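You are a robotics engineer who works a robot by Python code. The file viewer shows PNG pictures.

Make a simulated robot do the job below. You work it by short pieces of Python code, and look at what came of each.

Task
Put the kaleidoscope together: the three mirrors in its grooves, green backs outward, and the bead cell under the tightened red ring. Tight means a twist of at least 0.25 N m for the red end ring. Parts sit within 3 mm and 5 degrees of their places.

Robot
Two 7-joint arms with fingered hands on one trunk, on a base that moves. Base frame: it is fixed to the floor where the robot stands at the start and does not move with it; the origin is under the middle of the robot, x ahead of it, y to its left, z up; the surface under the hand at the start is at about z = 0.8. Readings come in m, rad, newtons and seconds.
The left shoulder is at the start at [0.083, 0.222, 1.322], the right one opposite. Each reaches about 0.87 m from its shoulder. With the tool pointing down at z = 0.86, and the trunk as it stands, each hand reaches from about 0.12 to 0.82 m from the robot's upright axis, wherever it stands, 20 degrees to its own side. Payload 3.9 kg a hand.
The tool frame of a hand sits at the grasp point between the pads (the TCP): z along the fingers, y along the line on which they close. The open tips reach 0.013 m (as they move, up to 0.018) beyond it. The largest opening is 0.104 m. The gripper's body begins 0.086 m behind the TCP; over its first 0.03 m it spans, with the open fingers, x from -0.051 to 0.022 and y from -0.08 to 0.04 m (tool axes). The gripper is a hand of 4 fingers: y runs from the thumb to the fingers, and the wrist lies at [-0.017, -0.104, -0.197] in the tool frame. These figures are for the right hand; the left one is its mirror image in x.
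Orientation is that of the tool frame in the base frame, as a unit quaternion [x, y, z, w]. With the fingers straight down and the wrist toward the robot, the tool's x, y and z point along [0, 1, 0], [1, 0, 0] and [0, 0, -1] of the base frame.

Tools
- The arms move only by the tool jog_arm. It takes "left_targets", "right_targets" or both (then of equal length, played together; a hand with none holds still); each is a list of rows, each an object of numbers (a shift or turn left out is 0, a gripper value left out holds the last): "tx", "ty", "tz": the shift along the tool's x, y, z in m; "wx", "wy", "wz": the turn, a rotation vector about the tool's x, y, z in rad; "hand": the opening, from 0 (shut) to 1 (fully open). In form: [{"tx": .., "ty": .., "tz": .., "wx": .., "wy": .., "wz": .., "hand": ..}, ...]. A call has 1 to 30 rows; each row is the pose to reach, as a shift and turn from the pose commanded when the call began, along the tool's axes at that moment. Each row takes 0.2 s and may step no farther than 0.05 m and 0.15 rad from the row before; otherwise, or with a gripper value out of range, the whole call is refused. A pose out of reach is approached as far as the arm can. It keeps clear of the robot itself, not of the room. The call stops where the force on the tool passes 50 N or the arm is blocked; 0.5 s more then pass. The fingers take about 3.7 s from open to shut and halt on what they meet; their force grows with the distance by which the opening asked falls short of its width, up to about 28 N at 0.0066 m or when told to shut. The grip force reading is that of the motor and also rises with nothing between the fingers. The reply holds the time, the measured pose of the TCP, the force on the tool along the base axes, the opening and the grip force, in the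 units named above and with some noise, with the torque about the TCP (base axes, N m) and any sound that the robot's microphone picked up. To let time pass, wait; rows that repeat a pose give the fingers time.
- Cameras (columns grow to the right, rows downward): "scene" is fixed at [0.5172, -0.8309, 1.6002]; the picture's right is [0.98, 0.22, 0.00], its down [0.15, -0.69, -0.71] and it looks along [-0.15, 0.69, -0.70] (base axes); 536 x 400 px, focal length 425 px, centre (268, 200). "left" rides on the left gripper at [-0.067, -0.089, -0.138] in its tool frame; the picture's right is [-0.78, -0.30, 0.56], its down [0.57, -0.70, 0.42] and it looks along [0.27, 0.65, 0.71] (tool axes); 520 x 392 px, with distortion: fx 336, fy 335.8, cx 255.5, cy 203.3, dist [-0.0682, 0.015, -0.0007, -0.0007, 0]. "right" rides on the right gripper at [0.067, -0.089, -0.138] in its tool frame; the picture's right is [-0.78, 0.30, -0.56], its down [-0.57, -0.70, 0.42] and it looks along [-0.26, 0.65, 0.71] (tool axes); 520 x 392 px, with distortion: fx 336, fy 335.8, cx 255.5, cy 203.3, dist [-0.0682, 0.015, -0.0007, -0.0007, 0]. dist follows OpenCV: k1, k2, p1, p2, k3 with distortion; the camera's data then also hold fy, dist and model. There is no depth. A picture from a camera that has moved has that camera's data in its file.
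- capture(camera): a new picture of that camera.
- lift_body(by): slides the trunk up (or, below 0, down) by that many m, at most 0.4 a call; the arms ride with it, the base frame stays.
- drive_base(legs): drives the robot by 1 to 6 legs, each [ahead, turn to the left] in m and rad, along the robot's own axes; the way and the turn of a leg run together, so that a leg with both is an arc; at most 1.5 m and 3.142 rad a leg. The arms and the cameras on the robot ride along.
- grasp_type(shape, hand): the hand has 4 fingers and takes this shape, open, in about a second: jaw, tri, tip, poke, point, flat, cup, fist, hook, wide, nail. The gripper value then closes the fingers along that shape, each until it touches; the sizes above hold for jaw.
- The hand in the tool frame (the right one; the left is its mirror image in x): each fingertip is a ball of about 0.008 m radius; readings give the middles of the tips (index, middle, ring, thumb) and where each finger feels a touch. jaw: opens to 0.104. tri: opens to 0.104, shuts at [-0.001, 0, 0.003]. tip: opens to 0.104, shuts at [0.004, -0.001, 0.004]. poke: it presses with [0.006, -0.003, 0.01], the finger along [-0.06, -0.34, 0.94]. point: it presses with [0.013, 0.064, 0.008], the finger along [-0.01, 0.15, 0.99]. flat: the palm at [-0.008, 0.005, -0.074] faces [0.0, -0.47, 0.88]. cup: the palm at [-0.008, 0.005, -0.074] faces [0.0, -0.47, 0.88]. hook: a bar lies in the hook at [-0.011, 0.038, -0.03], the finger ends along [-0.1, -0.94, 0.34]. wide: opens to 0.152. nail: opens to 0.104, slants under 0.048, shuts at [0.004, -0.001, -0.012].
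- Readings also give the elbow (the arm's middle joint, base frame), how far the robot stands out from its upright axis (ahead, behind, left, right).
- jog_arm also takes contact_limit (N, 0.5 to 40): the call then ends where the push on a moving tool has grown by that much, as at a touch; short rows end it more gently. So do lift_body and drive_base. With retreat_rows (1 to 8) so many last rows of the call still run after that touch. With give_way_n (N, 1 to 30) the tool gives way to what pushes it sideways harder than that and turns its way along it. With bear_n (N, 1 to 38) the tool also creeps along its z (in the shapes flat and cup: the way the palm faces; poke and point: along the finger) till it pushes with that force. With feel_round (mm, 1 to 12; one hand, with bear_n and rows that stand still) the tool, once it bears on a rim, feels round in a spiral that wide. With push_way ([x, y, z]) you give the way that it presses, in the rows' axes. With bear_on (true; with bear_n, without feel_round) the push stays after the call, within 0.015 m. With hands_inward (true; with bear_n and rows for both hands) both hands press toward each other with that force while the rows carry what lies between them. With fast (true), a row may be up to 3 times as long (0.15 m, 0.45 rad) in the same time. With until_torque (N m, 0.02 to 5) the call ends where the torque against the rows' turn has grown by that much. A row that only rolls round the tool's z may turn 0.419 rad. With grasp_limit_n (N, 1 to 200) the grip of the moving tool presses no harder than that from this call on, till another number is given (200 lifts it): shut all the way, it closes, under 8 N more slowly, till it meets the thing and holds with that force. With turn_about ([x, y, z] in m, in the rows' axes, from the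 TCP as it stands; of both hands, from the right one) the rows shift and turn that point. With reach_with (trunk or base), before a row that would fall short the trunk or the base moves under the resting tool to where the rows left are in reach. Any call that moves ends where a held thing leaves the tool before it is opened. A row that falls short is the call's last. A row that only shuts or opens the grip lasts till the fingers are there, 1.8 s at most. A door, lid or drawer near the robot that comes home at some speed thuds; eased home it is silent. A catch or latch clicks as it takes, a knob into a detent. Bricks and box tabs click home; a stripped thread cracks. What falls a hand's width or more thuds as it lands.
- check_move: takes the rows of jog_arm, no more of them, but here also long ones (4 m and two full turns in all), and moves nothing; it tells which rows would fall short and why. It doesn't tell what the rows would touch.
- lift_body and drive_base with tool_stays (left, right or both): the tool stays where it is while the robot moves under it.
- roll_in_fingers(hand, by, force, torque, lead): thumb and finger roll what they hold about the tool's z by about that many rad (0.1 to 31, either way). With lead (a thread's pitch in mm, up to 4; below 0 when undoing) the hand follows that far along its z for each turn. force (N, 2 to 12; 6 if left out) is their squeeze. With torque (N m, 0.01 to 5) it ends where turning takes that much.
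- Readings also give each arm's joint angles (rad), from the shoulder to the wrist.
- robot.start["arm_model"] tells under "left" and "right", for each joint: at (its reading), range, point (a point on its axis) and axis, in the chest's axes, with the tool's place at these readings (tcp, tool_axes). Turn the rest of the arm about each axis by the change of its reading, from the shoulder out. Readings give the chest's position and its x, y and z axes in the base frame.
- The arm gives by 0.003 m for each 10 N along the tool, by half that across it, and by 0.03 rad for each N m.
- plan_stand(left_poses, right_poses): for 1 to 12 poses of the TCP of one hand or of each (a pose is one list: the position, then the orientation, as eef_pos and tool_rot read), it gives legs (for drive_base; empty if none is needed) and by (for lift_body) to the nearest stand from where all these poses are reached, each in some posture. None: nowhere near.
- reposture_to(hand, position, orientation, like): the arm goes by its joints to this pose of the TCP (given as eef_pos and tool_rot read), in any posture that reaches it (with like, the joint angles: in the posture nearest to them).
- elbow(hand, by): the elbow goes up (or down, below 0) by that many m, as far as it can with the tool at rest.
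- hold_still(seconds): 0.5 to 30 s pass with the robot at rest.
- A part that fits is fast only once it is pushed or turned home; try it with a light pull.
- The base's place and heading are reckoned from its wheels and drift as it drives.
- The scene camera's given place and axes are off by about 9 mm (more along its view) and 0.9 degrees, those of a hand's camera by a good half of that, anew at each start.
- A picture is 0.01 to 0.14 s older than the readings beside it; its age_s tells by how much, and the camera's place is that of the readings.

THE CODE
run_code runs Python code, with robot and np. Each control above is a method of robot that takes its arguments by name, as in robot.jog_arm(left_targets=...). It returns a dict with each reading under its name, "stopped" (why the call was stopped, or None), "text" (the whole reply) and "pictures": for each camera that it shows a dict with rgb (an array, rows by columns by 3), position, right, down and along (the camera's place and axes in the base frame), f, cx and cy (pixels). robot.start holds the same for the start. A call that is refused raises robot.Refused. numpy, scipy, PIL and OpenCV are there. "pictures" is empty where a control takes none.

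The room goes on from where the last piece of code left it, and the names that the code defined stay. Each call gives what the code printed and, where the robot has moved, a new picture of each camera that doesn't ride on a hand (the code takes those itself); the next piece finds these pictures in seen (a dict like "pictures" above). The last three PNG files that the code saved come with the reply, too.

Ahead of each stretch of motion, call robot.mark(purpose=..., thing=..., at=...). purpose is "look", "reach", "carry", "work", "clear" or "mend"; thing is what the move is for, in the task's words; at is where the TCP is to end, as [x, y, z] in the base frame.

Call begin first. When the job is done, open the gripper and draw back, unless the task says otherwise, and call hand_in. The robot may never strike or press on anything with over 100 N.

Request:
begin()

```text
The code runs in /workdir/runs/start0.
clock: 0.0
left_eef_pos: [0.525, 0.0842, 1.1734]
left_tool_rot: [0.707, 0.707, 0.0, -0.001]
left_wrist_force: [0.8, 0.1, 0.0]
left_ft_torque: [-0.01, 0.0, -0.02]
left_opening: 0.1037
left_grasp_force: 0.0
left_shape: jaw
left_fingertips: [[-0.012, 0.0587, 0.0038], [0.0109, 0.0594, 0.0035], [0.0347, 0.0602, 0.0], [-0.0002, -0.0596, 0.0017]]
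left_joint angles: [0.688, 0.536, -0.579, 2.225, 0.433, -1.936, 0.981]
left_elbow: [0.2817, 0.3298, 1.1438]
right_eef_pos: [0.4783, -0.3731, 1.1223]
right_tool_rot: [0.707, 0.707, -0.001, -0.001]
right_wrist_force: [-0.7, 1.0, -0.4]
right_ft_torque: [0.02, -0.01, -0.02]
right_opening: 0.1038
right_grasp_force: 0.2
right_shape: jaw
right_fingertips: [[0.0115, 0.0587, 0.0024], [-0.011, 0.0597, 0.0047], [-0.0352, 0.0585, 0.0], [0.0001, -0.0602, 0.0012]]
right_joint angles: [-0.098, 2.534, -0.539, 2.248, 0.265, -0.012, 2.066]
right_elbow: [0.1073, -0.4009, 1.5426]
trunk travel left (down, up): [-0.771, 0.169]
robot x, y, heading: [0.0014, -0.0013, -0.004]
stands out: [0.602, 0.235, 0.406, 0.485]
chest position: [-0.0, 0.0002, 1.3214]
chest axes: [[1.0, 0.0, -0.0002], [0.0, 1.0, 0.0001], [0.0002, -0.0001, 1.0]]
at 0 s; pictures: scene
```

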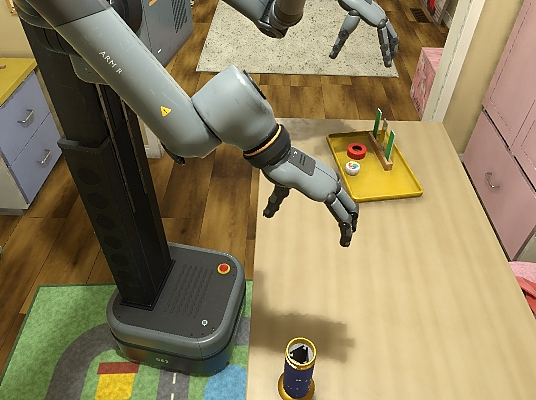

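```python
from PIL import Image
import cv2, json
print(robot.start.keys())
print(robot.start['arm_model'])
def save(p,name,scale=2,crop=None):
    im=Image.fromarray(p['rgb'] if isinstance(p,dict) else p)
    if crop: im=im.crop(crop)
    im=im.resize((int(im.width*scale),int(im.height*scale)),Image.BICUBIC)
    im.save(name)
P={}
for c in ['scene','left','right']:
    r=robot.capture(camera=c)
    P[c]=r['pictures'][c]
    print(c,{k:v for k,v in P[c].items() if k!='rgb'})
save(P['scene'],'s.png',2.5);save(P['left'],'l.png');save(P['right'],'r.png')
print(r['text'])
```

```text
dict_keys(['stopped', 'text', 'clock', 'left_eef_pos', 'left_tool_rot', 'left_wrist_force', 'left_ft_torque', 'left_opening', 'left_grasp_force', 'left_shape', 'left_fingertips', 'left_joint angles', 'left_elbow', 'right_eef_pos', 'right_tool_rot', 'right_wrist_force', 'right_ft_torque', 'right_opening', 'right_grasp_force', 'right_shape', 'right_fingertips', 'right_joint angles', 'right_elbow', 'trunk travel left (down, up)', 'robot x, y, heading', 'stands out', 'chest position', 'chest axes', 'pictures', 'arm_model'])
{'left': {'at': [0.68801, 0.53564, -0.57962, 2.22564, 0.43354, -1.9354, 0.98018], 'range': [[-1.15192, 2.96706], [-0.40143, 2.56563], [-2.56563, 2.56563], [0.03491, 2.51327], [-2.86234, 2.86234], [-2.00713, 2.00713], [-3.00197, 3.00197]], 'point': [[0.0698, 0.1536, -0.0039], [0.0828, 0.2218, 0.0005], [0.1364, 0.2604, -0.0557], [0.2831, 0.3315, -0.1794], [0.3328, 0.2458, -0.1249], [0.4202, 0.1003, 0.0445], [0.4533, 0.1003, 0.0005]], 'axis': [[0.0, -0.9554, -0.2954], [0.7725, -0.1876, 0.6067], [-0.6175, -0.445, 0.6486], [-0.2991, -0.6299, -0.7168], [-0.201, 0.7759, -0.5979], [-0.6633, -0.557, -0.4998], [-0.6018, 0.0, 0.7987]], 'slides': [False, False, False, False, False, False, False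], 'tcp': [0.5246, 0.0835, -0.1521], 'tool_axes': [[-0.0001, 1.0, -0.0001], [1.0, 0.0001, 0.0], [0.0, -0.0001, -1.0]]}, 'right': {'at': [-0.09809, 2.53369, -0.53931, 2.24816, 0.26459, -0.01257, 2.0656], 'range': [[-1.15192, 2.96706], [-0.40143, 2.56563], [-2.56563, 2.56563], [0.03491, 2.51327], [-2.86234, 2.86234], [-2.00713, 2.00713], [-3.00197, 3.00197]], 'point': [[0.0698, -0.1534, -0.0039], [0.0678, -0.2229, -0.0038], [0.073, -0.2725, 0.0672], [0.1094, -0.4016, 0.2217], [0.1911, -0.422, 0.1462], [0.3727, -0.3902, -0.0071], [0.4058, -0.3902, -0.051]], 'axis': [[0.0, -0.9553, 0.2956], [-0.9952, 0.029, 0.0934], [0.0602, -0.572, 0.8181], [0.5773, 0.6885, 0.4389], [0.5968, 0.011, -0.8023], [0.703, 0.4749, 0.5295], [0.6016, 0.0, -0.7988]], 'slides': [False, False, False, False, False, False, False], 'tcp': [0.4771, -0.3734, -0.2037], 'tool_axes': [[0.0, 1.0, 0.0], [1.0, 0.0, -0.0002], [-0.0002, 0.0, -1.0]]}}
scene {'position': array([ 0.5172, -0.8309,  1.6002]), 'right': array([0.9763, 0.2162, 0.    ]), 'down': array([ 0.152 , -0.6865, -0.711 ]), 'along': array([-0.1537,  0.6942, -0.7032]), 'f': 424.6, 'cx': 268.0, 'cy': 200.0, 'age_s': 0.069}
left {'position': array([0.4346, 0.0157, 1.3112]), 'right': array([-0.2975, -0.7764, -0.5555]), 'down': array([-0.7021,  0.5723, -0.4238]), 'along': array([ 0.6469,  0.264 , -0.7154]), 'f': 336.0, 'cx': 255.5, 'cy': 203.3, 'fy': 335.8, 'dist': array([-0.0682,  0.015 , -0.0007, -0.0007,  0.    ]), 'model': 'radial', 'age_s': 0.047}
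right {'position': array([ 0.3882, -0.3052,  1.2599]), 'right': array([ 0.2978, -0.7761,  0.5558]), 'down': array([-0.7018, -0.5727, -0.4236]), 'along': array([ 0.6471, -0.264 , -0.7153]), 'f': 336.0, 'cx': 255.5, 'cy': 203.3, 'fy': 335.8, 'dist': array([-0.0682,  0.015 , -0.0007, -0.0007,  0.    ]), 'model': 'radial', 'age_s': 0.019}
taken
at 0 s; pictures: s.png, l.png, r.png
```

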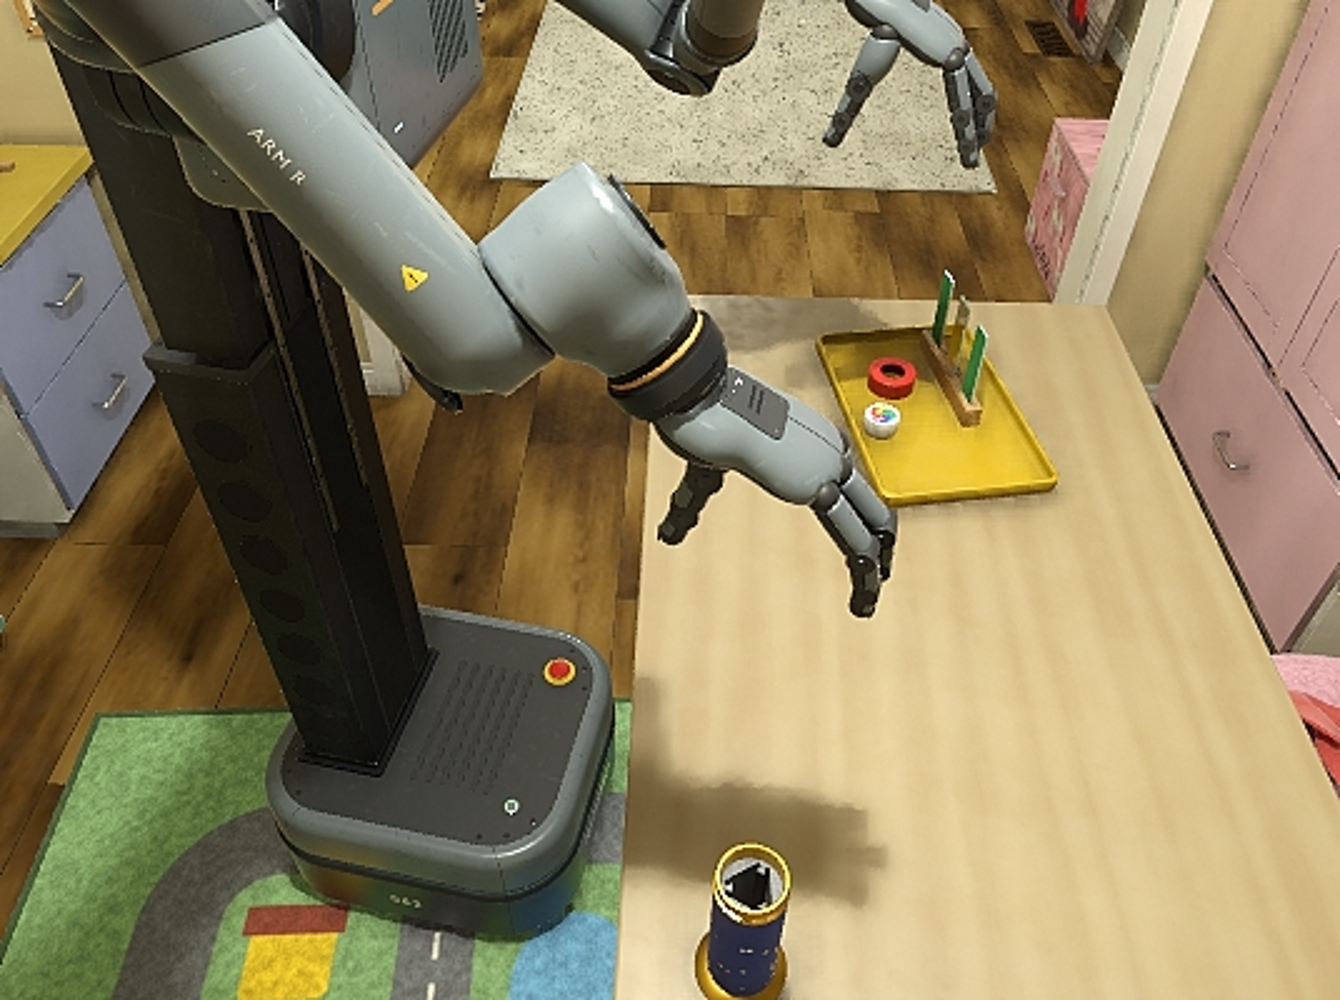

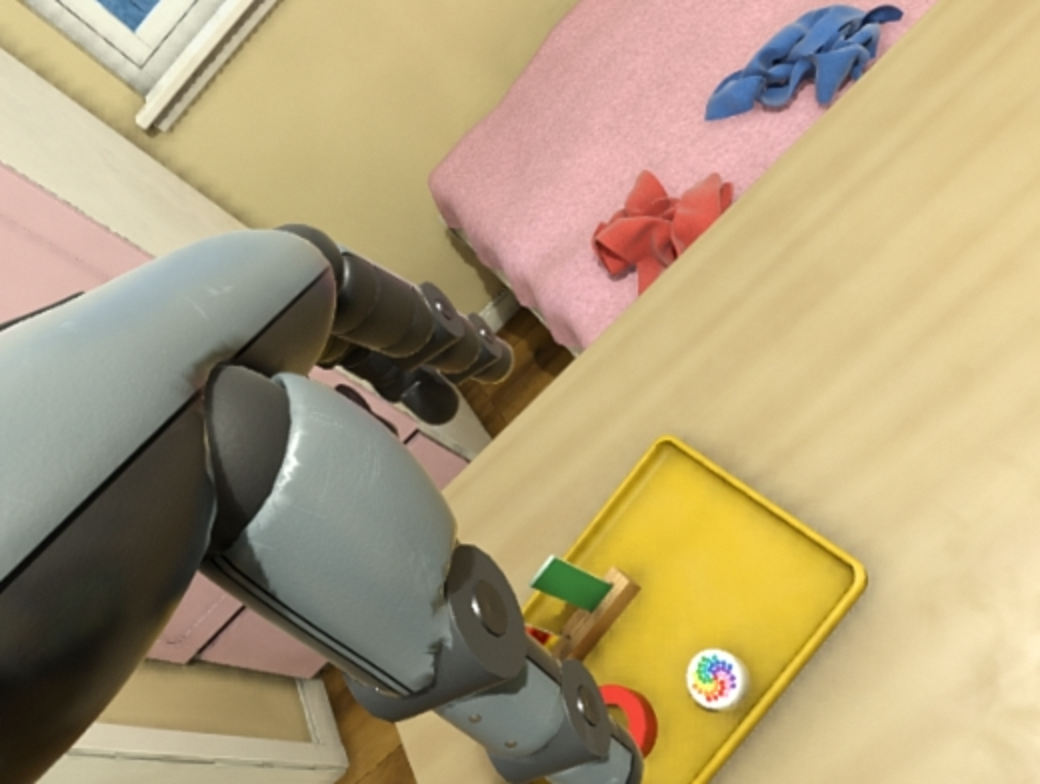

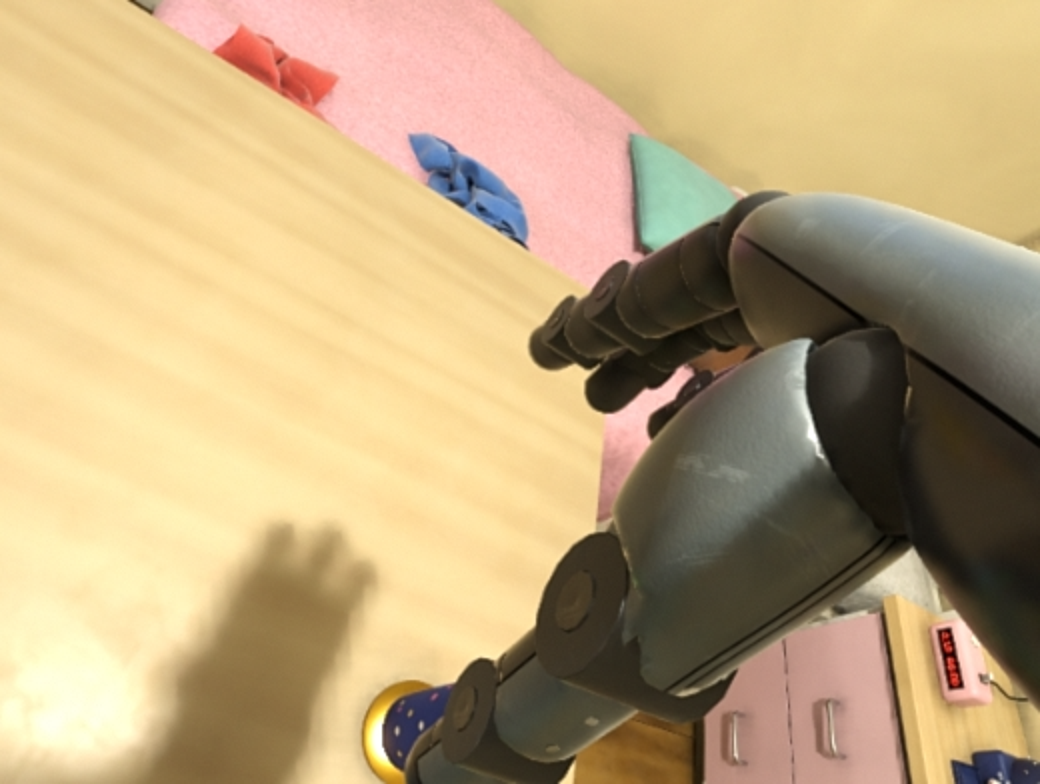

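```python
def cap(c,n=1):
    ims=[]
    for i in range(n):
        p=robot.capture(camera=c)['pictures'][c]; ims.append(p['rgb'].astype(float))
    p=dict(p); p['rgb']=np.clip(np.mean(ims,0)+.5,0,255).astype(np.uint8); p['std']=np.std(ims,0).mean()
    return p
S0=cap('scene',8); L0=cap('left',6); R0=cap('right',6)
print(S0['std'],L0['std'])
save(S0,'a.png',12,(265,325,335,400))
save(S0,'b.png',9,(320,95,430,210))
save(L0,'c.png',6,(240,250,400,392))
```

```text
0.68731195541198 8.352992485125585
at 0 s; pictures: a.png, b.png, c.png
```

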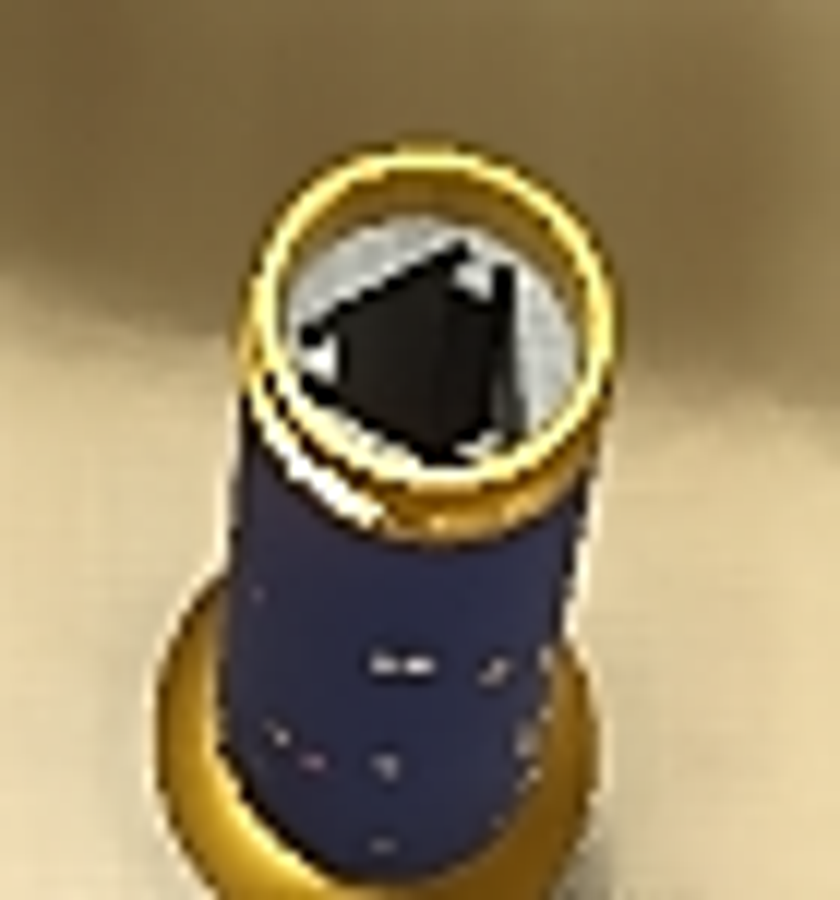

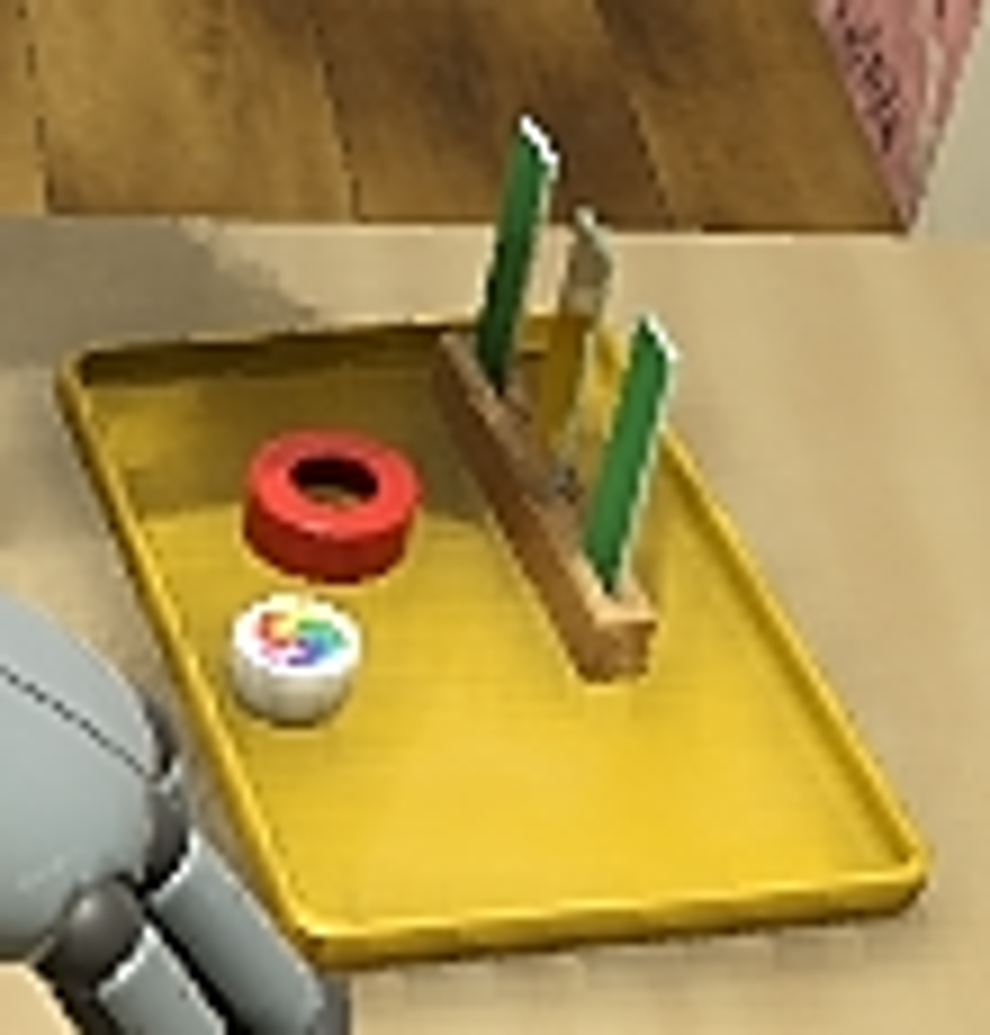

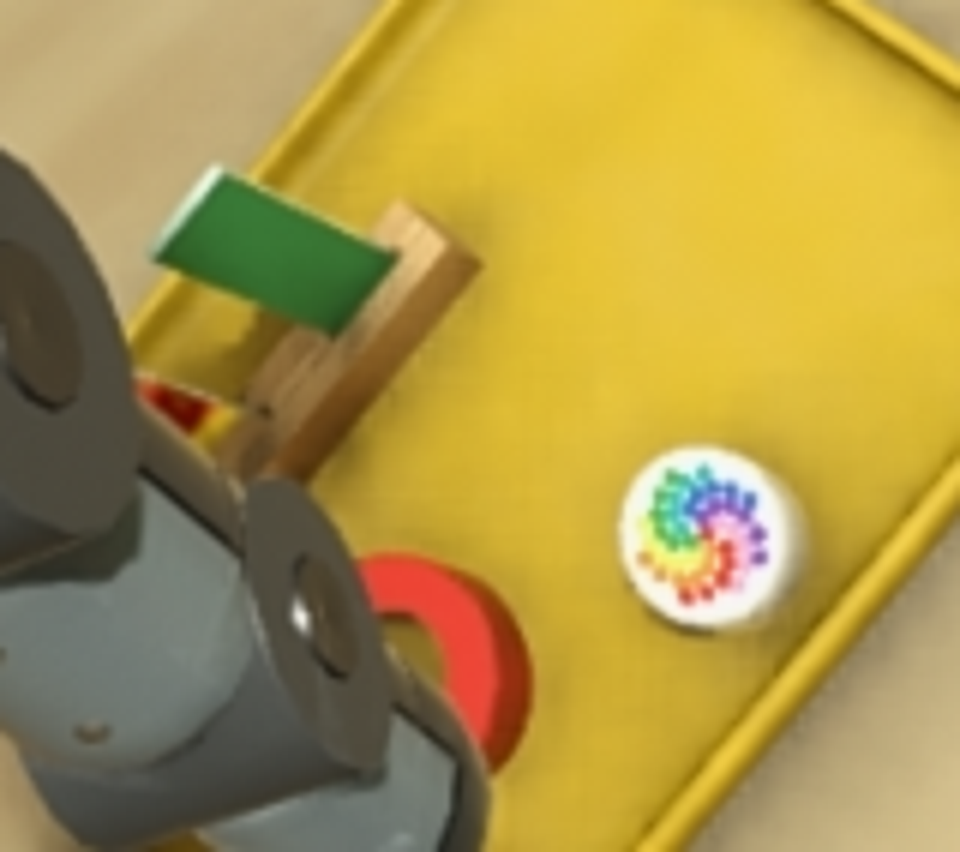

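```python
from scipy.spatial.transform import Rotation as Rot
from scipy.optimize import least_squares
np.set_printoptions(precision=4,suppress=True,linewidth=150)
def camR(p): return np.array([p['right'],p['down'],p['along']]).T
def Kof(p): return np.array([[p['f'],0,p['cx']],[0,p.get('fy',p['f']),p['cy']],[0,0,1.]])
def ray(p,u,v):
    if 'dist' in p:
        x,y=cv2.undistortPoints(np.array([[[u,v]]],float),Kof(p),np.array(p['dist'],float))[0,0]
    else: x,y=(u-p['cx'])/p['f'],(v-p['cy'])/p['f']
    d=camR(p)@np.array([x,y,1.]); return np.array(p['position'],float),d/np.linalg.norm(d)
def onz(p,u,v,z):
    o,d=ray(p,u,v); return o+d*(z-o[2])/d[2]
def proj(p,X):
    X=np.atleast_2d(X); c=(X-np.array(p['position']))@camR(p)
    x=c[:,0]/c[:,2]; y=c[:,1]/c[:,2]
    if 'dist' in p:
        k1,k2,p1,p2,k3=p['dist']; r2=x*x+y*y; f=1+k1*r2+k2*r2**2+k3*r2**3
        x,y=x*f+2*p1*x*y+p2*(r2+2*x*x), y*f+p1*(r2+2*y*y)+2*p2*x*y
    return np.c_[p['cx']+p['f']*x,p['cy']+p.get('fy',p['f'])*y]
def tri(obs):
    A=np.zeros((3,3));b=np.zeros(3)
    rs=[ray(*o) for o in obs]
    for o,d in rs:
        M=np.eye(3)-np.outer(d,d);A+=M;b+=M@o
    X=np.linalg.solve(A,b)
    return X,[np.linalg.norm(np.cross(X-o,d)) for o,d in rs]
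sb=lambda x,y:(S0,320+x/9,95+y/9)
sa=lambda x,y:(S0,265+x/12,325+y/12)
lc=lambda x,y:(L0,240+x/6,250+y/6)
print('cell top',tri([sb(297,638),lc(703,535)]))
print('m1 top near corner',tri([sb(672,355),lc(220,168)]))
print('m1 top far corner',tri([sb(648,317),lc(155,258)]))
print('m1 foot near',tri([sb(612,592),lc(398,255)]))
print('rack corner',tri([sb(600,627),lc(445,245)]))
print('tray corner near/robot',tri([sb(315,940),(L0,862/2,572/2)]))
print('tray corner near/far',tri([sb(925,868),(L0,667/2,439/2)]))
for z in [.8,.82,.83]:
    print(z,'ring',onz(*sb(333,480),z),'tube base',onz(*sa(378,750),z), onz(*sa(157,750),z), onz(*sa(600,750),z))
for z in [.9,.92,.94,.96]:
    print(z,'tube top',onz(*sa(432,318),z),onz(*sa(250,318),z),onz(*sa(615,318),z))
    print('  m2',onz(*sb(597,235),z),'m3',onz(*sb(540,143),z))
print(onz(R0,363/2,735/2,.805),onz(R0,410/2,680/2,.805))
```

```text
cell top (array([0.5563, 0.1373, 0.8124]), [np.float64(0.00319744469593001), np.float64(0.003197444695930072)])
m1 top near corner (array([0.6528, 0.1756, 0.9123]), [np.float64(0.003796481965303633), np.float64(0.0037964819653037085)])
m1 top far corner (array([0.646 , 0.2024, 0.9063]), [np.float64(0.0031840543040293), np.float64(0.003184054304029411)])
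m1 foot near (array([0.6532, 0.175 , 0.8195]), [np.float64(0.0038395077423341276), np.float64(0.0038395077423340317)])
rack corner (array([0.651 , 0.1636, 0.8138]), [np.float64(0.004033043623367091), np.float64(0.004033043623367376)])
tray corner near/robot (array([0.5728, 0.0119, 0.8011]), [np.float64(0.0032314532971097023), np.float64(0.0032314532971098424)])
tray corner near/far (array([0.7495, 0.0796, 0.8051]), [np.float64(0.002578716606882521), np.float64(0.002578716606882568)])
0.8 ring [0.5593 0.2371 0.8   ] tube base [ 0.5006 -0.5119  0.8   ] [ 0.4673 -0.5192  0.8   ] [ 0.5341 -0.5044  0.8   ]
0.82 ring [0.5582 0.2104 0.82  ] tube base [ 0.5011 -0.5198  0.82  ] [ 0.4686 -0.527   0.82  ] [ 0.5337 -0.5126  0.82  ]
0.83 ring [0.5577 0.197  0.83  ] tube base [ 0.5013 -0.5238  0.83  ] [ 0.4692 -0.5309  0.83  ] [ 0.5335 -0.5167  0.83  ]
0.9 tube top [ 0.4999 -0.4899  0.9   ] [ 0.4744 -0.4955  0.9   ] [ 0.5256 -0.4842  0.9   ]
  m2 [0.6277 0.2505 0.9   ] m3 [0.6081 0.3007 0.9   ]
0.92 tube top [ 0.5004 -0.4996  0.92  ] [ 0.4756 -0.5051  0.92  ] [ 0.5254 -0.4941  0.92  ]
  m2 [0.6246 0.2196 0.92  ] m3 [0.6055 0.2684 0.92  ]
0.94 tube top [ 0.5009 -0.5093  0.94  ] [ 0.4769 -0.5147  0.94  ] [ 0.5251 -0.504   0.94  ]
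  m2 [0.6214 0.1887 0.94  ] m3 [0.6029 0.2361 0.94  ]
0.96 tube top [ 0.5014 -0.5191  0.96  ] [ 0.4781 -0.5243  0.96  ] [ 0.5249 -0.5139  0.96  ]
  m2 [0.6183 0.1578 0.96  ] m3 [0.6003 0.2037 0.96  ]
[ 0.4878 -0.4677  0.805 ] [ 0.5339 -0.4836  0.805 ]
at 0 s; pictures: none, as the robot has not moved
```

```python
AM=robot.start['arm_model']
for s in AM:
    for k in ['at','range','point','axis','tcp','tool_axes']: AM[s][k]=np.array(AM[s][k],float)
def rod(a,t):
    K=np.array([[0,-a[2],a[1]],[a[2],0,-a[0]],[-a[1],a[0],0]]);return np.eye(3)+np.sin(t)*K+(1-np.cos(t))*K@K
def fk(s,q):
    m=AM[s];R=np.eye(3);t=np.zeros(3);pts=[];ax=[]
    for i in range(7):
        a=m['axis'][i]/np.linalg.norm(m['axis'][i]);p=m['point'][i]
        pts.append(R@p+t);ax.append(R@a)
        Ri=rod(a,q[i]-m['at'][i]); t=t+R@(p-Ri@p); R=R@Ri
    return R@m['tcp']+t,R@m['tool_axes'].T,np.array(pts),np.array(ax)
def ik(s,p,R,q0,it=80,center=0.0):
    m=AM[s];q=np.array(q0,float);lo,hi=m['range'].T;mid=(lo+hi)/2
    for k in range(it):
        x,Rc,pts,ax=fk(s,q)
        e=np.r_[p-x,0.3*Rot.from_matrix(R@Rc.T).as_rotvec()]
        if np.linalg.norm(e)<2e-4 and (center==0 or k>30):break
        J=np.r_[np.cross(ax,x-pts).T,0.3*ax.T]
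        Ji=J.T@np.linalg.inv(J@J.T+4e-4*np.eye(6))
        dq=Ji@e
        if center and k<it-15:
            u=(q-mid)/((hi-lo)/2); n=np.linalg.svd(J)[2][-1]; dq+=n*np.clip(n@(-center*u**5),-.1,.1)
        dq*=min(1,0.4/np.abs(dq).max())
        q=np.clip(q+dq,lo+.02,hi-.02)
    return q,np.linalg.norm(e),np.minimum(q-lo,hi-q).min()
def Rdown(yaw):
    a=np.radians(yaw);y=np.array([np.cos(a),np.sin(a),0]);z=np.array([0,0,-1.]);return np.array([np.cross(y,z),y,z]).T
print('table edge',onz(S0,616/2.5,399,.8),onz(S0,650/2.5,430/2.5,.8),'far corner',onz(S0,1105/2.5,305/2.5,.8),onz(S0,700/2.5,297/2.5,.8))
print('base front',onz(S0,612/2.5,700/2.5,.3),onz(S0,590/2.5,830/2.5,.3))
g=[onz(*sa(*xy),.928) for xy in [(305,335),(470,250),(505,270),(515,450),(450,465),(300,378)]]
for i in range(3):
    d=g[2*i+1]-g[2*i];print(np.linalg.norm(d),np.degrees(np.arctan2(d[1],d[0]))+90)
def pose(p,R): return list(map(float,p))+list(map(float,Rot.from_matrix(R).as_quat()))
T=np.array([.5,-.51])
need=[([.65,.19,.90],21),([.61,.28,.90],21),([.61,.28,1.03],21),([.556,.137,.812],0),([.558,.21,.812],0)]+[([*T,z],y) for z in (.95,1.06) for y in (-48,12,72)]
for s in ['left','right']:
    r=robot.plan_stand(**{s+'_poses':[pose(p,Rdown(y)) for p,y in need]});print(s,r['text'])
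```

```text
table edge [ 0.4152 -0.5518  0.8   ] [0.2952 0.0657 0.8   ] far corner [0.8225 0.4393 0.8   ] [0.2983 0.3422 0.8   ]
base front [0.2401 0.028  0.3   ] [ 0.2639 -0.1775  0.3   ]
0.026488515899586437 130.2495487063158
0.0256257931547702 11.759260778988846
0.023236244927774236 250.9158839412561
left legs: [[0.0, -1.571], [0.3, 0.0], [0.0, 1.047]]
by: -0.1
right legs: [[0.0, 0.524]]
by: -0.1
at 0 s; pictures: scene
```

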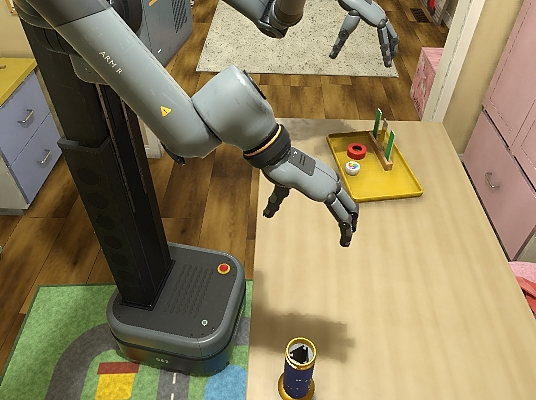

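```python
import time
def tochest(b,p,R):
    Rz=rod([0,0,1],np.radians(b[2]));return Rz.T@(np.array(p)-np.array([b[0],b[1],b[3]])),Rz.T@R
def evalb(s,b,need,q0):
    out=[];q=q0
    for p,R in need:
        if np.isscalar(R):R=Rdown(R)
        q2,e,m=ik(s,*tochest(b,p,R),q,it=60,center=.3)
        out.append((e,m,q2)); 
        if e<2e-3:q=q2
    return out
need=[([.65,.19,.90],21),([.61,.28,.90],21),([.61,.28,1.0],21),([.556,.137,.812],10),([*T,1.06],-49),([*T,.95],-49),([*T,1.06],11),([*T,.95],11),([*T,1.06],71),([*T,.95],71)]
t=time.time()
for s,b in [('left',(0,-.3,-30,1.22)),('left',(0.05,-.3,-30,1.22)),('left',(0.05,-.35,-20,1.25)),('left',(0.05,-.35,-40,1.25)),('left',(0.03,-.25,-60,1.25)),('left',(0.06,-.4,-20,1.25)),('right',(0,0,30,1.22)),('right',(0,0,45,1.25))]:
    o=evalb(s,b,need,AM['left']['at'] if s=='left' else AM['right']['at'])
    print(s,b)
    for n,(e,m,q) in zip(need,o): print('  ',np.array(n[0]),n[1],round(e,4),round(m,2),q.round(2))
print(time.time()-t)
```

```text
left (0, -0.3, -30, 1.22)
   [0.65 0.19 0.9 ] 21 0.0 0.81 [-0.34  0.75  0.71  1.63  0.6  -1.19  0.35]
   [0.61 0.28 0.9 ] 21 0.0 0.81 [-0.32  0.73  0.94  1.46  0.68 -1.2   0.04]
   [0.61 0.28 1.  ] 21 0.0 0.62 [-0.37  0.87  1.03  1.55  0.78 -1.38  0.11]
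   [0.556 0.137 0.812] 10 0.0 0.63 [-0.38  0.28  0.81  1.88  0.51 -1.16 -0.04]
   [ 0.5  -0.51  1.06] -49 0.0002 0.31 [ 0.75  0.73 -0.62  2.21  0.72 -1.64  0.81]
   [ 0.5  -0.51  0.95] -49 0.0 0.35 [ 0.69  0.88 -0.92  2.16  0.58 -1.3   0.94]
   [ 0.5  -0.51  1.06] 11 0.0 0.38 [ 1.82  0.92 -1.66  2.12  1.29 -1.62  2.27]
   [ 0.5  -0.51  0.95] 11 0.0 0.39 [ 1.52  0.82 -1.68  2.06  1.   -1.62  2.35]
   [ 0.5  -0.51  1.06] 71 0.0 0.11 [ 2.22  0.49 -2.06  1.59  2.19 -1.63  2.89]
   [ 0.5  -0.51  0.95] 71 0.0007 0.02 [ 2.02  0.39 -2.1   1.57  2.07 -1.49  2.98]
left (0.05, -0.3, -30, 1.22)
   [0.65 0.19 0.9 ] 21 0.0 0.71 [-0.41  0.6   0.82  1.8   0.57 -1.26  0.28]
   [0.61 0.28 0.9 ] 21 0.0 0.73 [-0.36  0.59  1.05  1.62  0.66 -1.27 -0.03]
   [0.61 0.28 1.  ] 21 0.0 0.56 [-0.44  0.75  1.13  1.71  0.78 -1.45  0.07]
   [0.556 0.137 0.812] 10 0.0 0.5 [-0.45  0.14  0.87  2.01  0.52 -1.18 -0.13]
   [ 0.5  -0.51  1.06] -49 0.0002 0.13 [ 0.61  0.41 -0.56  2.28  0.44 -1.88  0.69]
   [ 0.5  -0.51  0.95] -49 0.0 0.26 [ 0.54  0.71 -0.85  2.25  0.41 -1.48  0.9 ]
   [ 0.5  -0.51  1.06] 11 0.0 0.3 [ 1.91  0.87 -1.68  2.22  1.38 -1.63  2.41]
   [ 0.5  -0.51  0.95] 11 0.0 0.36 [ 1.6   0.76 -1.73  2.16  1.06 -1.65  2.5 ]
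   [ 0.5  -0.51  1.06] 71 0.0 0.04 [ 2.33  0.44 -2.08  1.7   2.32 -1.57  2.96]
   [ 0.5  -0.51  0.95] 71 0.0031 0.02 [ 2.22  0.24 -2.22  1.65  2.32 -1.33  2.98]
left (0.05, -0.35, -20, 1.25)
   [0.65 0.19 0.9 ] 21 0.0 0.85 [-0.3   0.81  0.53  1.6   0.66 -1.08  0.33]
   [0.61 0.28 0.9 ] 21 0.0 0.86 [-0.29  0.8   0.73  1.4   0.79 -1.08  0.01]
   [0.61 0.28 1.  ] 21 0.0 0.73 [-0.32  0.92  0.85  1.52  0.85 -1.28  0.07]
   [0.556 0.137 0.812] 10 0.0 0.7 [-0.38  0.34  0.67  1.81  0.57 -1.06 -0.11]
   [ 0.5  -0.51  1.06] -49 0.0001 0.22 [ 0.65  0.54 -0.72  2.3   0.55 -1.69  0.73]
   [ 0.5  -0.51  0.95] -49 0.0 0.3 [ 0.57  0.7  -0.98  2.21  0.41 -1.35  0.84]
   [ 0.5  -0.51  1.06] 11 0.0 0.28 [ 1.77  0.78 -1.62  2.23  1.21 -1.65  2.36]
   [ 0.5  -0.51  0.95] 11 0.0 0.34 [ 1.46  0.66 -1.69  2.13  0.88 -1.67  2.4 ]
   [ 0.5  -0.51  1.06] 71 0.0 0.06 [ 2.32  0.35 -2.03  1.73  2.25 -1.49  2.94]
   [ 0.5  -0.51  0.95] 71 0.0032 0.02 [ 2.19  0.14 -2.18  1.66  2.22 -1.28  2.98]
left (0.05, -0.35, -40, 1.25)
   [0.65 0.19 0.9 ] 21 0.0 0.71 [-0.44  0.52  1.13  1.57  0.64 -1.19 -0.  ]
   [0.61 0.28 0.9 ] 21 0.0 0.76 [-0.4   0.63  1.37  1.28  0.71 -1.21 -0.32]
   [0.61 0.28 1.  ] 21 0.0 0.6 [-0.45  0.73  1.44  1.4   0.74 -1.41 -0.23]
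   [0.556 0.137 0.812] 10 0.0 0.52 [-0.37  0.12  1.28  1.77  0.65 -1.19 -0.43]
   [ 0.5  -0.51  1.06] -49 0.0 0.02 [ 0.2   0.16 -0.28  2.49  0.08 -1.99  0.28]
   [ 0.5  -0.51  0.95] -49 0.0 0.11 [-0.09  0.34 -0.4   2.4   0.07 -1.56  0.38]
   [ 0.5  -0.51  1.06] 11 0.0064 0.02 [ 0.22 -0.38 -0.36  2.13 -1.05 -1.99  0.69]
   [ 0.5  -0.51  0.95] 11 0.0 0.18 [-0.04 -0.18 -0.49  2.08 -0.84 -1.83  1.  ]
   [ 0.5  -0.51  1.06] 71 0.1823 0.02 [ 0.58 -0.38  0.07  1.71 -1.53 -1.99  1.38]
   [ 0.5  -0.51  0.95] 71 0.1057 0.02 [ 0.27 -0.38 -0.1   1.65 -1.21 -1.99  1.71]
left (0.03, -0.25, -60, 1.25)
   [0.65 0.19 0.9 ] 21 0.0 0.62 [-0.53  0.27  1.44  1.7   0.56 -1.24  0.02]
   [0.61 0.28 0.9 ] 21 0.0 0.61 [-0.54  0.36  1.66  1.46  0.67 -1.25 -0.27]
   [0.61 0.28 1.  ] 21 0.0 0.53 [-0.62  0.45  1.73  1.57  0.72 -1.45 -0.18]
   [0.556 0.137 0.812] 10 0.0 0.3 [-0.35 -0.1   1.6   1.88  0.61 -1.21 -0.42]
   [ 0.5  -0.51  1.06] -49 0.0 0.02 [ 0.23 -0.    0.03  2.41 -0.15 -1.99  0.12]
   [ 0.5  -0.51  0.95] -49 0.0 0.16 [-0.13  0.27 -0.14  2.35  0.01 -1.58  0.41]
   [ 0.5  -0.51  1.06] 11 0.0002 0.02 [ 0.38 -0.34  0.02  2.07 -1.08 -1.99  0.73]
   [ 0.5  -0.51  0.95] 11 0.0 0.15 [ 0.07 -0.18 -0.15  2.02 -0.85 -1.86  1.05]
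   [ 0.5  -0.51  1.06] 71 0.1309 0.02 [ 0.85 -0.38  0.62  1.68 -1.61 -1.99  1.48]
   [ 0.5  -0.51  0.95] 71 0.0899 0.02 [ 0.54 -0.38  0.42  1.6  -1.29 -1.99  1.75]
left (0.06, -0.4, -20, 1.25)
   [0.65 0.19 0.9 ] 21 0.0 0.86 [-0.29  0.84  0.6   1.46  0.75 -1.05  0.18]
   [0.61 0.28 0.9 ] 21 0.0 0.91 [-0.25  0.89  0.77  1.19  0.88 -1.05 -0.15]
   [0.61 0.28 1.  ] 21 0.0 0.76 [-0.29  0.99  0.89  1.32  0.91 -1.25 -0.08]
   [0.556 0.137 0.812] 10 0.0 0.79 [-0.35  0.39  0.78  1.7   0.68 -1.08 -0.25]
   [ 0.5  -0.51  1.06] -49 0.0001 0.07 [ 0.5   0.6  -0.61  2.44  0.56 -1.73  0.67]
   [ 0.5  -0.51  0.95] -49 0.0 0.17 [ 0.36  0.74 -0.83  2.35  0.37 -1.38  0.71]
   [ 0.5  -0.51  1.06] 11 0.0002 0.11 [ 1.57  0.93 -1.49  2.41  1.1  -1.79  2.33]
   [ 0.5  -0.51  0.95] 11 0.0 0.22 [ 1.34  0.81 -1.66  2.3   0.77 -1.73  2.38]
   [ 0.5  -0.51  1.06] 71 0.0 0.02 [ 2.39  0.47 -2.08  1.95  2.24 -1.41  2.98]
   [ 0.5  -0.51  0.95] 71 0.0024 0.02 [ 2.33  0.15 -2.28  1.86  2.3  -1.11  2.98]
right (0, 0, 30, 1.22)
   [0.65 0.19 0.9 ] 21 0.2247 0.02 [-1.13  2.55  0.77  1.74  0.86 -0.57  1.96]
   [0.61 0.28 0.9 ] 21 0.315 0.02 [-1.13  2.55  0.89  1.75  0.9  -0.71  2.04]
   [0.61 0.28 1.  ] 21 0.2441 0.02 [-1.13  2.55  1.08  1.74  1.18 -0.86  1.71]
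   [0.556 0.137 0.812] 10 0.2456 0.02 [-1.13  2.55  0.64  1.99  0.52 -0.79  2.55]
   [ 0.5  -0.51  1.06] -49 0.2801 0.02 [ 0.01  2.55 -1.5   2.35  0.66  0.1   2.38]
   [ 0.5  -0.51  0.95] -49 0.0 0.03 [ 0.64  2.53 -1.9   2.15  0.5  -0.37  2.2 ]
   [ 0.5  -0.51  1.06] 11 0.0687 0.02 [ 0.11  2.55 -1.7   1.93  0.89  0.77  1.15]
   [ 0.5  -0.51  0.95] 11 0.0001 0.14 [ 0.44  2.42 -1.9   1.9   0.96  0.54  0.91]
   [ 0.5  -0.51  1.06] 71 0.0 0.24 [ 0.12  2.32 -1.67  1.32  0.42  1.47  0.69]
   [ 0.5  -0.51  0.95] 71 0.0 0.44 [-0.09  2.12 -1.54  1.32  0.54  1.32  0.55]
right (0, 0, 45, 1.25)
   [0.65 0.19 0.9 ] 21 0.1009 0.02 [-1.13  2.55  0.49  1.8   0.66 -0.51  2.23]
   [0.61 0.28 0.9 ] 21 0.1936 0.02 [-1.13  2.55  0.67  1.78  0.82 -0.64  2.2 ]
   [0.61 0.28 1.  ] 21 0.0853 0.02 [-1.13  2.55  0.86  1.83  1.1  -0.82  1.83]
   [0.556 0.137 0.812] 10 0.1793 0.02 [-1.13  2.55  0.39  2.02  0.37 -0.77  2.81]
   [ 0.5  -0.51  1.06] -49 0.2171 0.02 [ 0.43  2.55 -2.1   2.21  0.59 -0.03  2.12]
   [ 0.5  -0.51  0.95] -49 0.0584 0.02 [ 0.87  2.55 -2.43  1.93 -0.01 -0.19  2.62]
   [ 0.5  -0.51  1.06] 11 0.0 0.17 [-0.36  2.4  -1.89  1.84  1.41  1.19  0.86]
   [ 0.5  -0.51  0.95] 11 0.0 0.4 [-0.39  2.16 -1.74  1.8   1.59  1.08  0.68]
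   [ 0.5  -0.51  1.06] 71 0.0 0.27 [-0.43  2.11 -1.9   1.27  0.99  1.74  0.33]
   [ 0.5  -0.51  0.95] 71 0.0 0.46 [-0.48  1.91 -1.72  1.21  1.    1.55  0.3 ]
0.6674404144287109
at 0 s; pictures: none, as the robot has not moved
```

```python
rng=np.random.default_rng(0)
def allsol(s,b,p,R,n=25):
    if np.isscalar(R):R=Rdown(R)
    lo,hi=AM[s]['range'].T;sol=[]
    pc,Rc=tochest(b,p,R)
    for i in range(n):
        q,e,m=ik(s,pc,Rc,lo+(hi-lo)*(.15+.7*rng.random(7)),it=90,center=.3)
        if e<1.5e-3 and all(np.abs(q-x[1]).max()>.5 for x in sol): sol.append((m,q))
    return sorted(sol,key=lambda x:-x[0])
for s,b in [('left',(0,-.27,-25,1.27)),('right',(0,0,35,1.25))]:
    print(s,b)
    for p,y in [([.61,.28,.9],21),([.65,.19,.9],21)]+[([*T,1.0],y) for y in (-169,-109,-49,11,71,131)]:
        for m,q in allsol(s,b,p,y)[:3]: print('  ',p[:2],y,round(m,2),q.round(2),'elbow',fk(s,q)[2][3].round(2))
```

```text
left (0, -0.27, -25, 1.27)
   [0.61, 0.28] 21 0.78 [-0.01  0.51  0.94  1.47  0.38 -1.23 -0.1 ] elbow [ 0.08  0.39 -0.24]
   [0.61, 0.28] 21 0.75 [ 0.88  0.49  1.82  1.31 -0.44 -1.22 -0.93] elbow [ 0.3   0.35 -0.15]
   [0.61, 0.28] 21 0.23 [1.12 0.6  2.34 1.5  2.57 1.12 1.62] elbow [ 0.32  0.36 -0.09]
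   [0.65, 0.19] 21 0.88 [-0.22  0.69  0.5   1.61  0.46 -1.12  0.42] elbow [ 0.03  0.42 -0.22]
   [0.65, 0.19] 21 0.68 [-0.28  1.88 -0.73  1.62  0.53 -0.25  1.87] elbow [0.08 0.51 0.06]
   [0.65, 0.19] 21 0.67 [ 1.01  0.26  1.78  1.44 -0.55 -1.14 -0.83] elbow [ 0.33  0.29 -0.14]
   [np.float64(0.5), np.float64(-0.51)] -169 0.43 [ 1.41  0.46 -1.5   0.78 -0.87  1.58  1.14] elbow [ 0.38  0.25 -0.03]
   [np.float64(0.5), np.float64(-0.51)] -169 0.4 [ 1.34  0.48 -1.14  1.15  2.03 -1.61 -1.6 ] elbow [ 0.37  0.26 -0.03]
   [np.float64(0.5), np.float64(-0.51)] -169 0.02 [ 1.98  0.15 -2.51  0.86 -2.84 -1.42 -2.21] elbow [0.36 0.13 0.09]
   [np.float64(0.5), np.float64(-0.51)] -109 0.82 [ 1.38  0.86 -1.54  1.41 -0.97  0.79  2.18] elbow [0.35 0.36 0.  ]
   [np.float64(0.5), np.float64(-0.51)] -109 0.75 [ 1.25  0.87 -1.26  1.77  1.71 -0.87 -0.44] elbow [ 0.34  0.37 -0.02]
   [np.float64(0.5), np.float64(-0.51)] -109 0.69 [ 0.93  0.65 -0.81  1.36 -1.59  1.19  2.31] elbow [ 0.32  0.34 -0.12]
   [np.float64(0.5), np.float64(-0.51)] -49 0.79 [ 1.52  0.89 -1.54  1.73 -2.02  0.86 -2.18] elbow [0.35 0.35 0.04]
   [np.float64(0.5), np.float64(-0.51)] -49 0.51 [ 0.56  0.34 -0.71  1.94  0.33 -1.5   0.58] elbow [ 0.25  0.28 -0.23]
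   [np.float64(0.5), np.float64(-0.51)] -49 0.49 [ 1.17  0.87 -1.36  2.03  0.71 -1.09  1.18] elbow [ 0.33  0.37 -0.04]
   [np.float64(0.5), np.float64(-0.51)] 11 0.57 [ 1.75  0.55 -1.71  1.51 -1.92  1.44 -1.13] elbow [0.37 0.24 0.08]
   [np.float64(0.5), np.float64(-0.51)] 11 0.48 [ 1.66  0.59 -1.74  1.87  1.1  -1.53  2.33] elbow [0.38 0.26 0.05]
   [np.float64(0.5), np.float64(-0.51)] 11 0.12 [ 0.45 -0.29 -0.29  1.78  2.43  1.86 -2.37] elbow [ 0.21  0.12 -0.24]
   [np.float64(0.5), np.float64(-0.51)] 71 0.27 [ 1.79  0.22 -1.92  0.91 -1.32  1.74 -0.56] elbow [0.37 0.15 0.06]
   [np.float64(0.5), np.float64(-0.51)] 71 0.04 [ 1.83  0.25 -1.85  1.31  1.87 -1.71  2.96] elbow [0.37 0.16 0.07]
   [np.float64(0.5), np.float64(-0.51)] 131 0.04 [ 1.57  0.16 -1.46  0.8   2.   -1.97 -2.59] elbow [ 0.37  0.15 -0.  ]
   [np.float64(0.5), np.float64(-0.51)] 131 0.02 [ 1.59  0.07 -1.85  0.33 -0.98  1.99  0.09] elbow [ 0.37  0.13 -0.01]
right (0, 0, 35, 1.25)
   [0.61, 0.28] 21 0.8 [ 0.99  0.77 -1.28  1.61  0.54 -1.21  1.49] elbow [ 0.32 -0.36 -0.1 ]
   [0.61, 0.28] 21 0.76 [ 1.48  0.8  -1.72  1.34 -2.1   0.91 -1.73] elbow [ 0.36 -0.33  0.02]
   [0.61, 0.28] 21 0.62 [ 0.56  0.29 -0.57  1.49  0.04 -1.39  0.94] elbow [ 0.26 -0.27 -0.23]
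   [0.65, 0.19] 21 0.77 [ 0.78  0.98 -1.1   1.74  0.52 -1.14  1.35] elbow [ 0.26 -0.42 -0.1 ]
   [0.65, 0.19] 21 0.68 [ 1.29  1.08 -1.53  1.49 -2.18  0.88 -1.89] elbow [ 0.31 -0.41  0.  ]
   [0.65, 0.19] 21 0.66 [ 0.42  0.46 -0.45  1.65  0.14 -1.35  0.82] elbow [ 0.22 -0.33 -0.23]
   [np.float64(0.5), np.float64(-0.51)] -169 0.54 [ 1.43  0.87  2.02  1.51  0.86  1.42 -1.57] elbow [ 0.31 -0.4   0.02]
   [np.float64(0.5), np.float64(-0.51)] -169 0.41 [ 0.81  2.13 -1.82  1.19 -1.05  1.59 -0.57] elbow [ 0.05 -0.49  0.11]
   [np.float64(0.5), np.float64(-0.51)] -169 0.4 [-0.04  2.16 -1.24  1.22 -0.74  1.47 -0.66] elbow [ 0.08 -0.48  0.13]
   [np.float64(0.5), np.float64(-0.51)] -109 0.66 [ 0.89  0.38  1.73  1.69 -1.37 -1.35  0.67] elbow [ 0.31 -0.32 -0.16]
   [np.float64(0.5), np.float64(-0.51)] -109 0.52 [ 2.38  1.16  2.04  1.76 -0.35  0.43 -1.64] elbow [ 0.21 -0.4   0.21]
   [np.float64(0.5), np.float64(-0.51)] -109 0.31 [ 2.45  1.16  2.26  1.99  2.09 -0.44  2.32] elbow [ 0.21 -0.4   0.21]
   [np.float64(0.5), np.float64(-0.51)] -49 0.61 [ 1.06  0.54  1.88  1.9  -0.78 -1.35 -0.77] elbow [ 0.32 -0.35 -0.1 ]
   [np.float64(0.5), np.float64(-0.51)] -49 0.51 [ 2.46  1.21  1.92  1.8  -1.43 -0.36 -1.45] elbow [ 0.19 -0.41  0.21]
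   [np.float64(0.5), np.float64(-0.51)] -49 0.38 [ 0.49  0.33  1.6   1.98 -0.39 -1.62 -0.31] elbow [ 0.22 -0.34 -0.23]
   [np.float64(0.5), np.float64(-0.51)] 11 0.65 [2.24 1.39 1.92 1.85 1.65 1.16 0.71] elbow [ 0.18 -0.45  0.16]
   [np.float64(0.5), np.float64(-0.51)] 11 0.45 [-0.7   0.56  1.38  1.53 -1.85  1.45  2.35] elbow [-0.11 -0.38 -0.17]
   [np.float64(0.5), np.float64(-0.51)] 11 0.37 [-0.5   0.49  1.37  1.9   1.09 -1.63 -0.51] elbow [-0.07 -0.37 -0.21]
   [np.float64(0.5), np.float64(-0.51)] 71 0.5 [2.29 1.67 1.95 1.26 0.89 1.51 0.34] elbow [ 0.12 -0.49  0.13]
   [np.float64(0.5), np.float64(-0.51)] 71 0.42 [-0.25  2.15 -1.61  1.33  0.72  1.44  0.45] elbow [ 0.08 -0.48  0.13]
   [np.float64(0.5), np.float64(-0.51)] 71 0.4 [ 0.44  2.17 -2.1   1.28  0.47  1.38  0.56] elbow [ 0.04 -0.48  0.13]
   [np.float64(0.5), np.float64(-0.51)] 131 0.3 [-0.04  2.   -1.49  0.94 -0.08  1.71 -0.06] elbow [ 0.07 -0.5   0.09]
   [np.float64(0.5), np.float64(-0.51)] 131 0.18 [ 1.    2.02 -1.95  1.04  2.68 -1.71 -2.79] elbow [ 0.07 -0.5   0.09]
   [np.float64(0.5), np.float64(-0.51)] 131 0.08 [ 1.26  1.24  2.22  1.13  1.04  1.93 -0.64] elbow [ 0.23 -0.47  0.02]
at 0 s; pictures: none, as the robot has not moved
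```

```python
def rd(r,s): return np.array(r[s+'_eef_pos'],float),Rot.from_quat(r[s+'_tool_rot']).as_matrix()
def torow(p0,R0,p,R,hand=None):
    t=R0.T@(np.array(p)-p0);w=Rot.from_matrix(R0.T@R).as_rotvec()
    d=dict(zip(['tx','ty','tz','wx','wy','wz'],map(float,np.r_[t,w])))
    if hand is not None:d['hand']=float(hand)
    return d
last=robot.start
r=robot.capture(camera='left');print(r.keys())
for i in range(3):
    p=robot.capture(camera='left')['pictures']['left'];print(p['position'],p['right'],p['rgb'].mean())
p0,Rl0=rd(last,'left')
def emu(b,seq,s='left'):
    p0,R0_=rd(last,s);rows=[]
    for p,R in seq:
        if np.isscalar(R):R=Rdown(R)
        pc,Rc=tochest(b,p,R);rows.append(torow(p0,R0_,pc+[0,0,1.3214],Rc))
    return robot.check_move(**{s+'_targets':rows})
seq=[([.65,.19,1.0],21),([.65,.19,.9],21),([.65,.19,1.0],21),([.58,-.2,1.08],-50),([*T,1.08],-109),([*T,1.08],-169),([*T,.95],-169)]
r=emu((0,-.27,-25,1.27),seq);print(r)
```

```text
dict_keys(['stopped', 'text', 'taken', 'pictures'])
[0.4346 0.0157 1.3112] [-0.2975 -0.7764 -0.5555] 135.3368704212454
[0.4346 0.0157 1.3112] [-0.2975 -0.7764 -0.5555] 153.59173371271586
[0.4346 0.0157 1.3112] [-0.2975 -0.7764 -0.5555] 153.5453018707483
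{'stopped': None, 'text': 'every row is in reach\nleft fingertips at the last pose, as now bent (base frame): [[0.5, -0.032, 0.998], [0.513, -0.051, 0.997], [0.527, -0.071, 1.001], [0.603, 0.028, 1.0]]', 'every row is in reach': '', 'left fingertips at the last pose, as now bent (base frame)': [[0.5, -0.032, 0.998], [0.513, -0.051, 0.997], [0.527, -0.071, 1.001], [0.603, 0.028, 1.0]], 'pictures': {}}
at 0 s; pictures: scene
```

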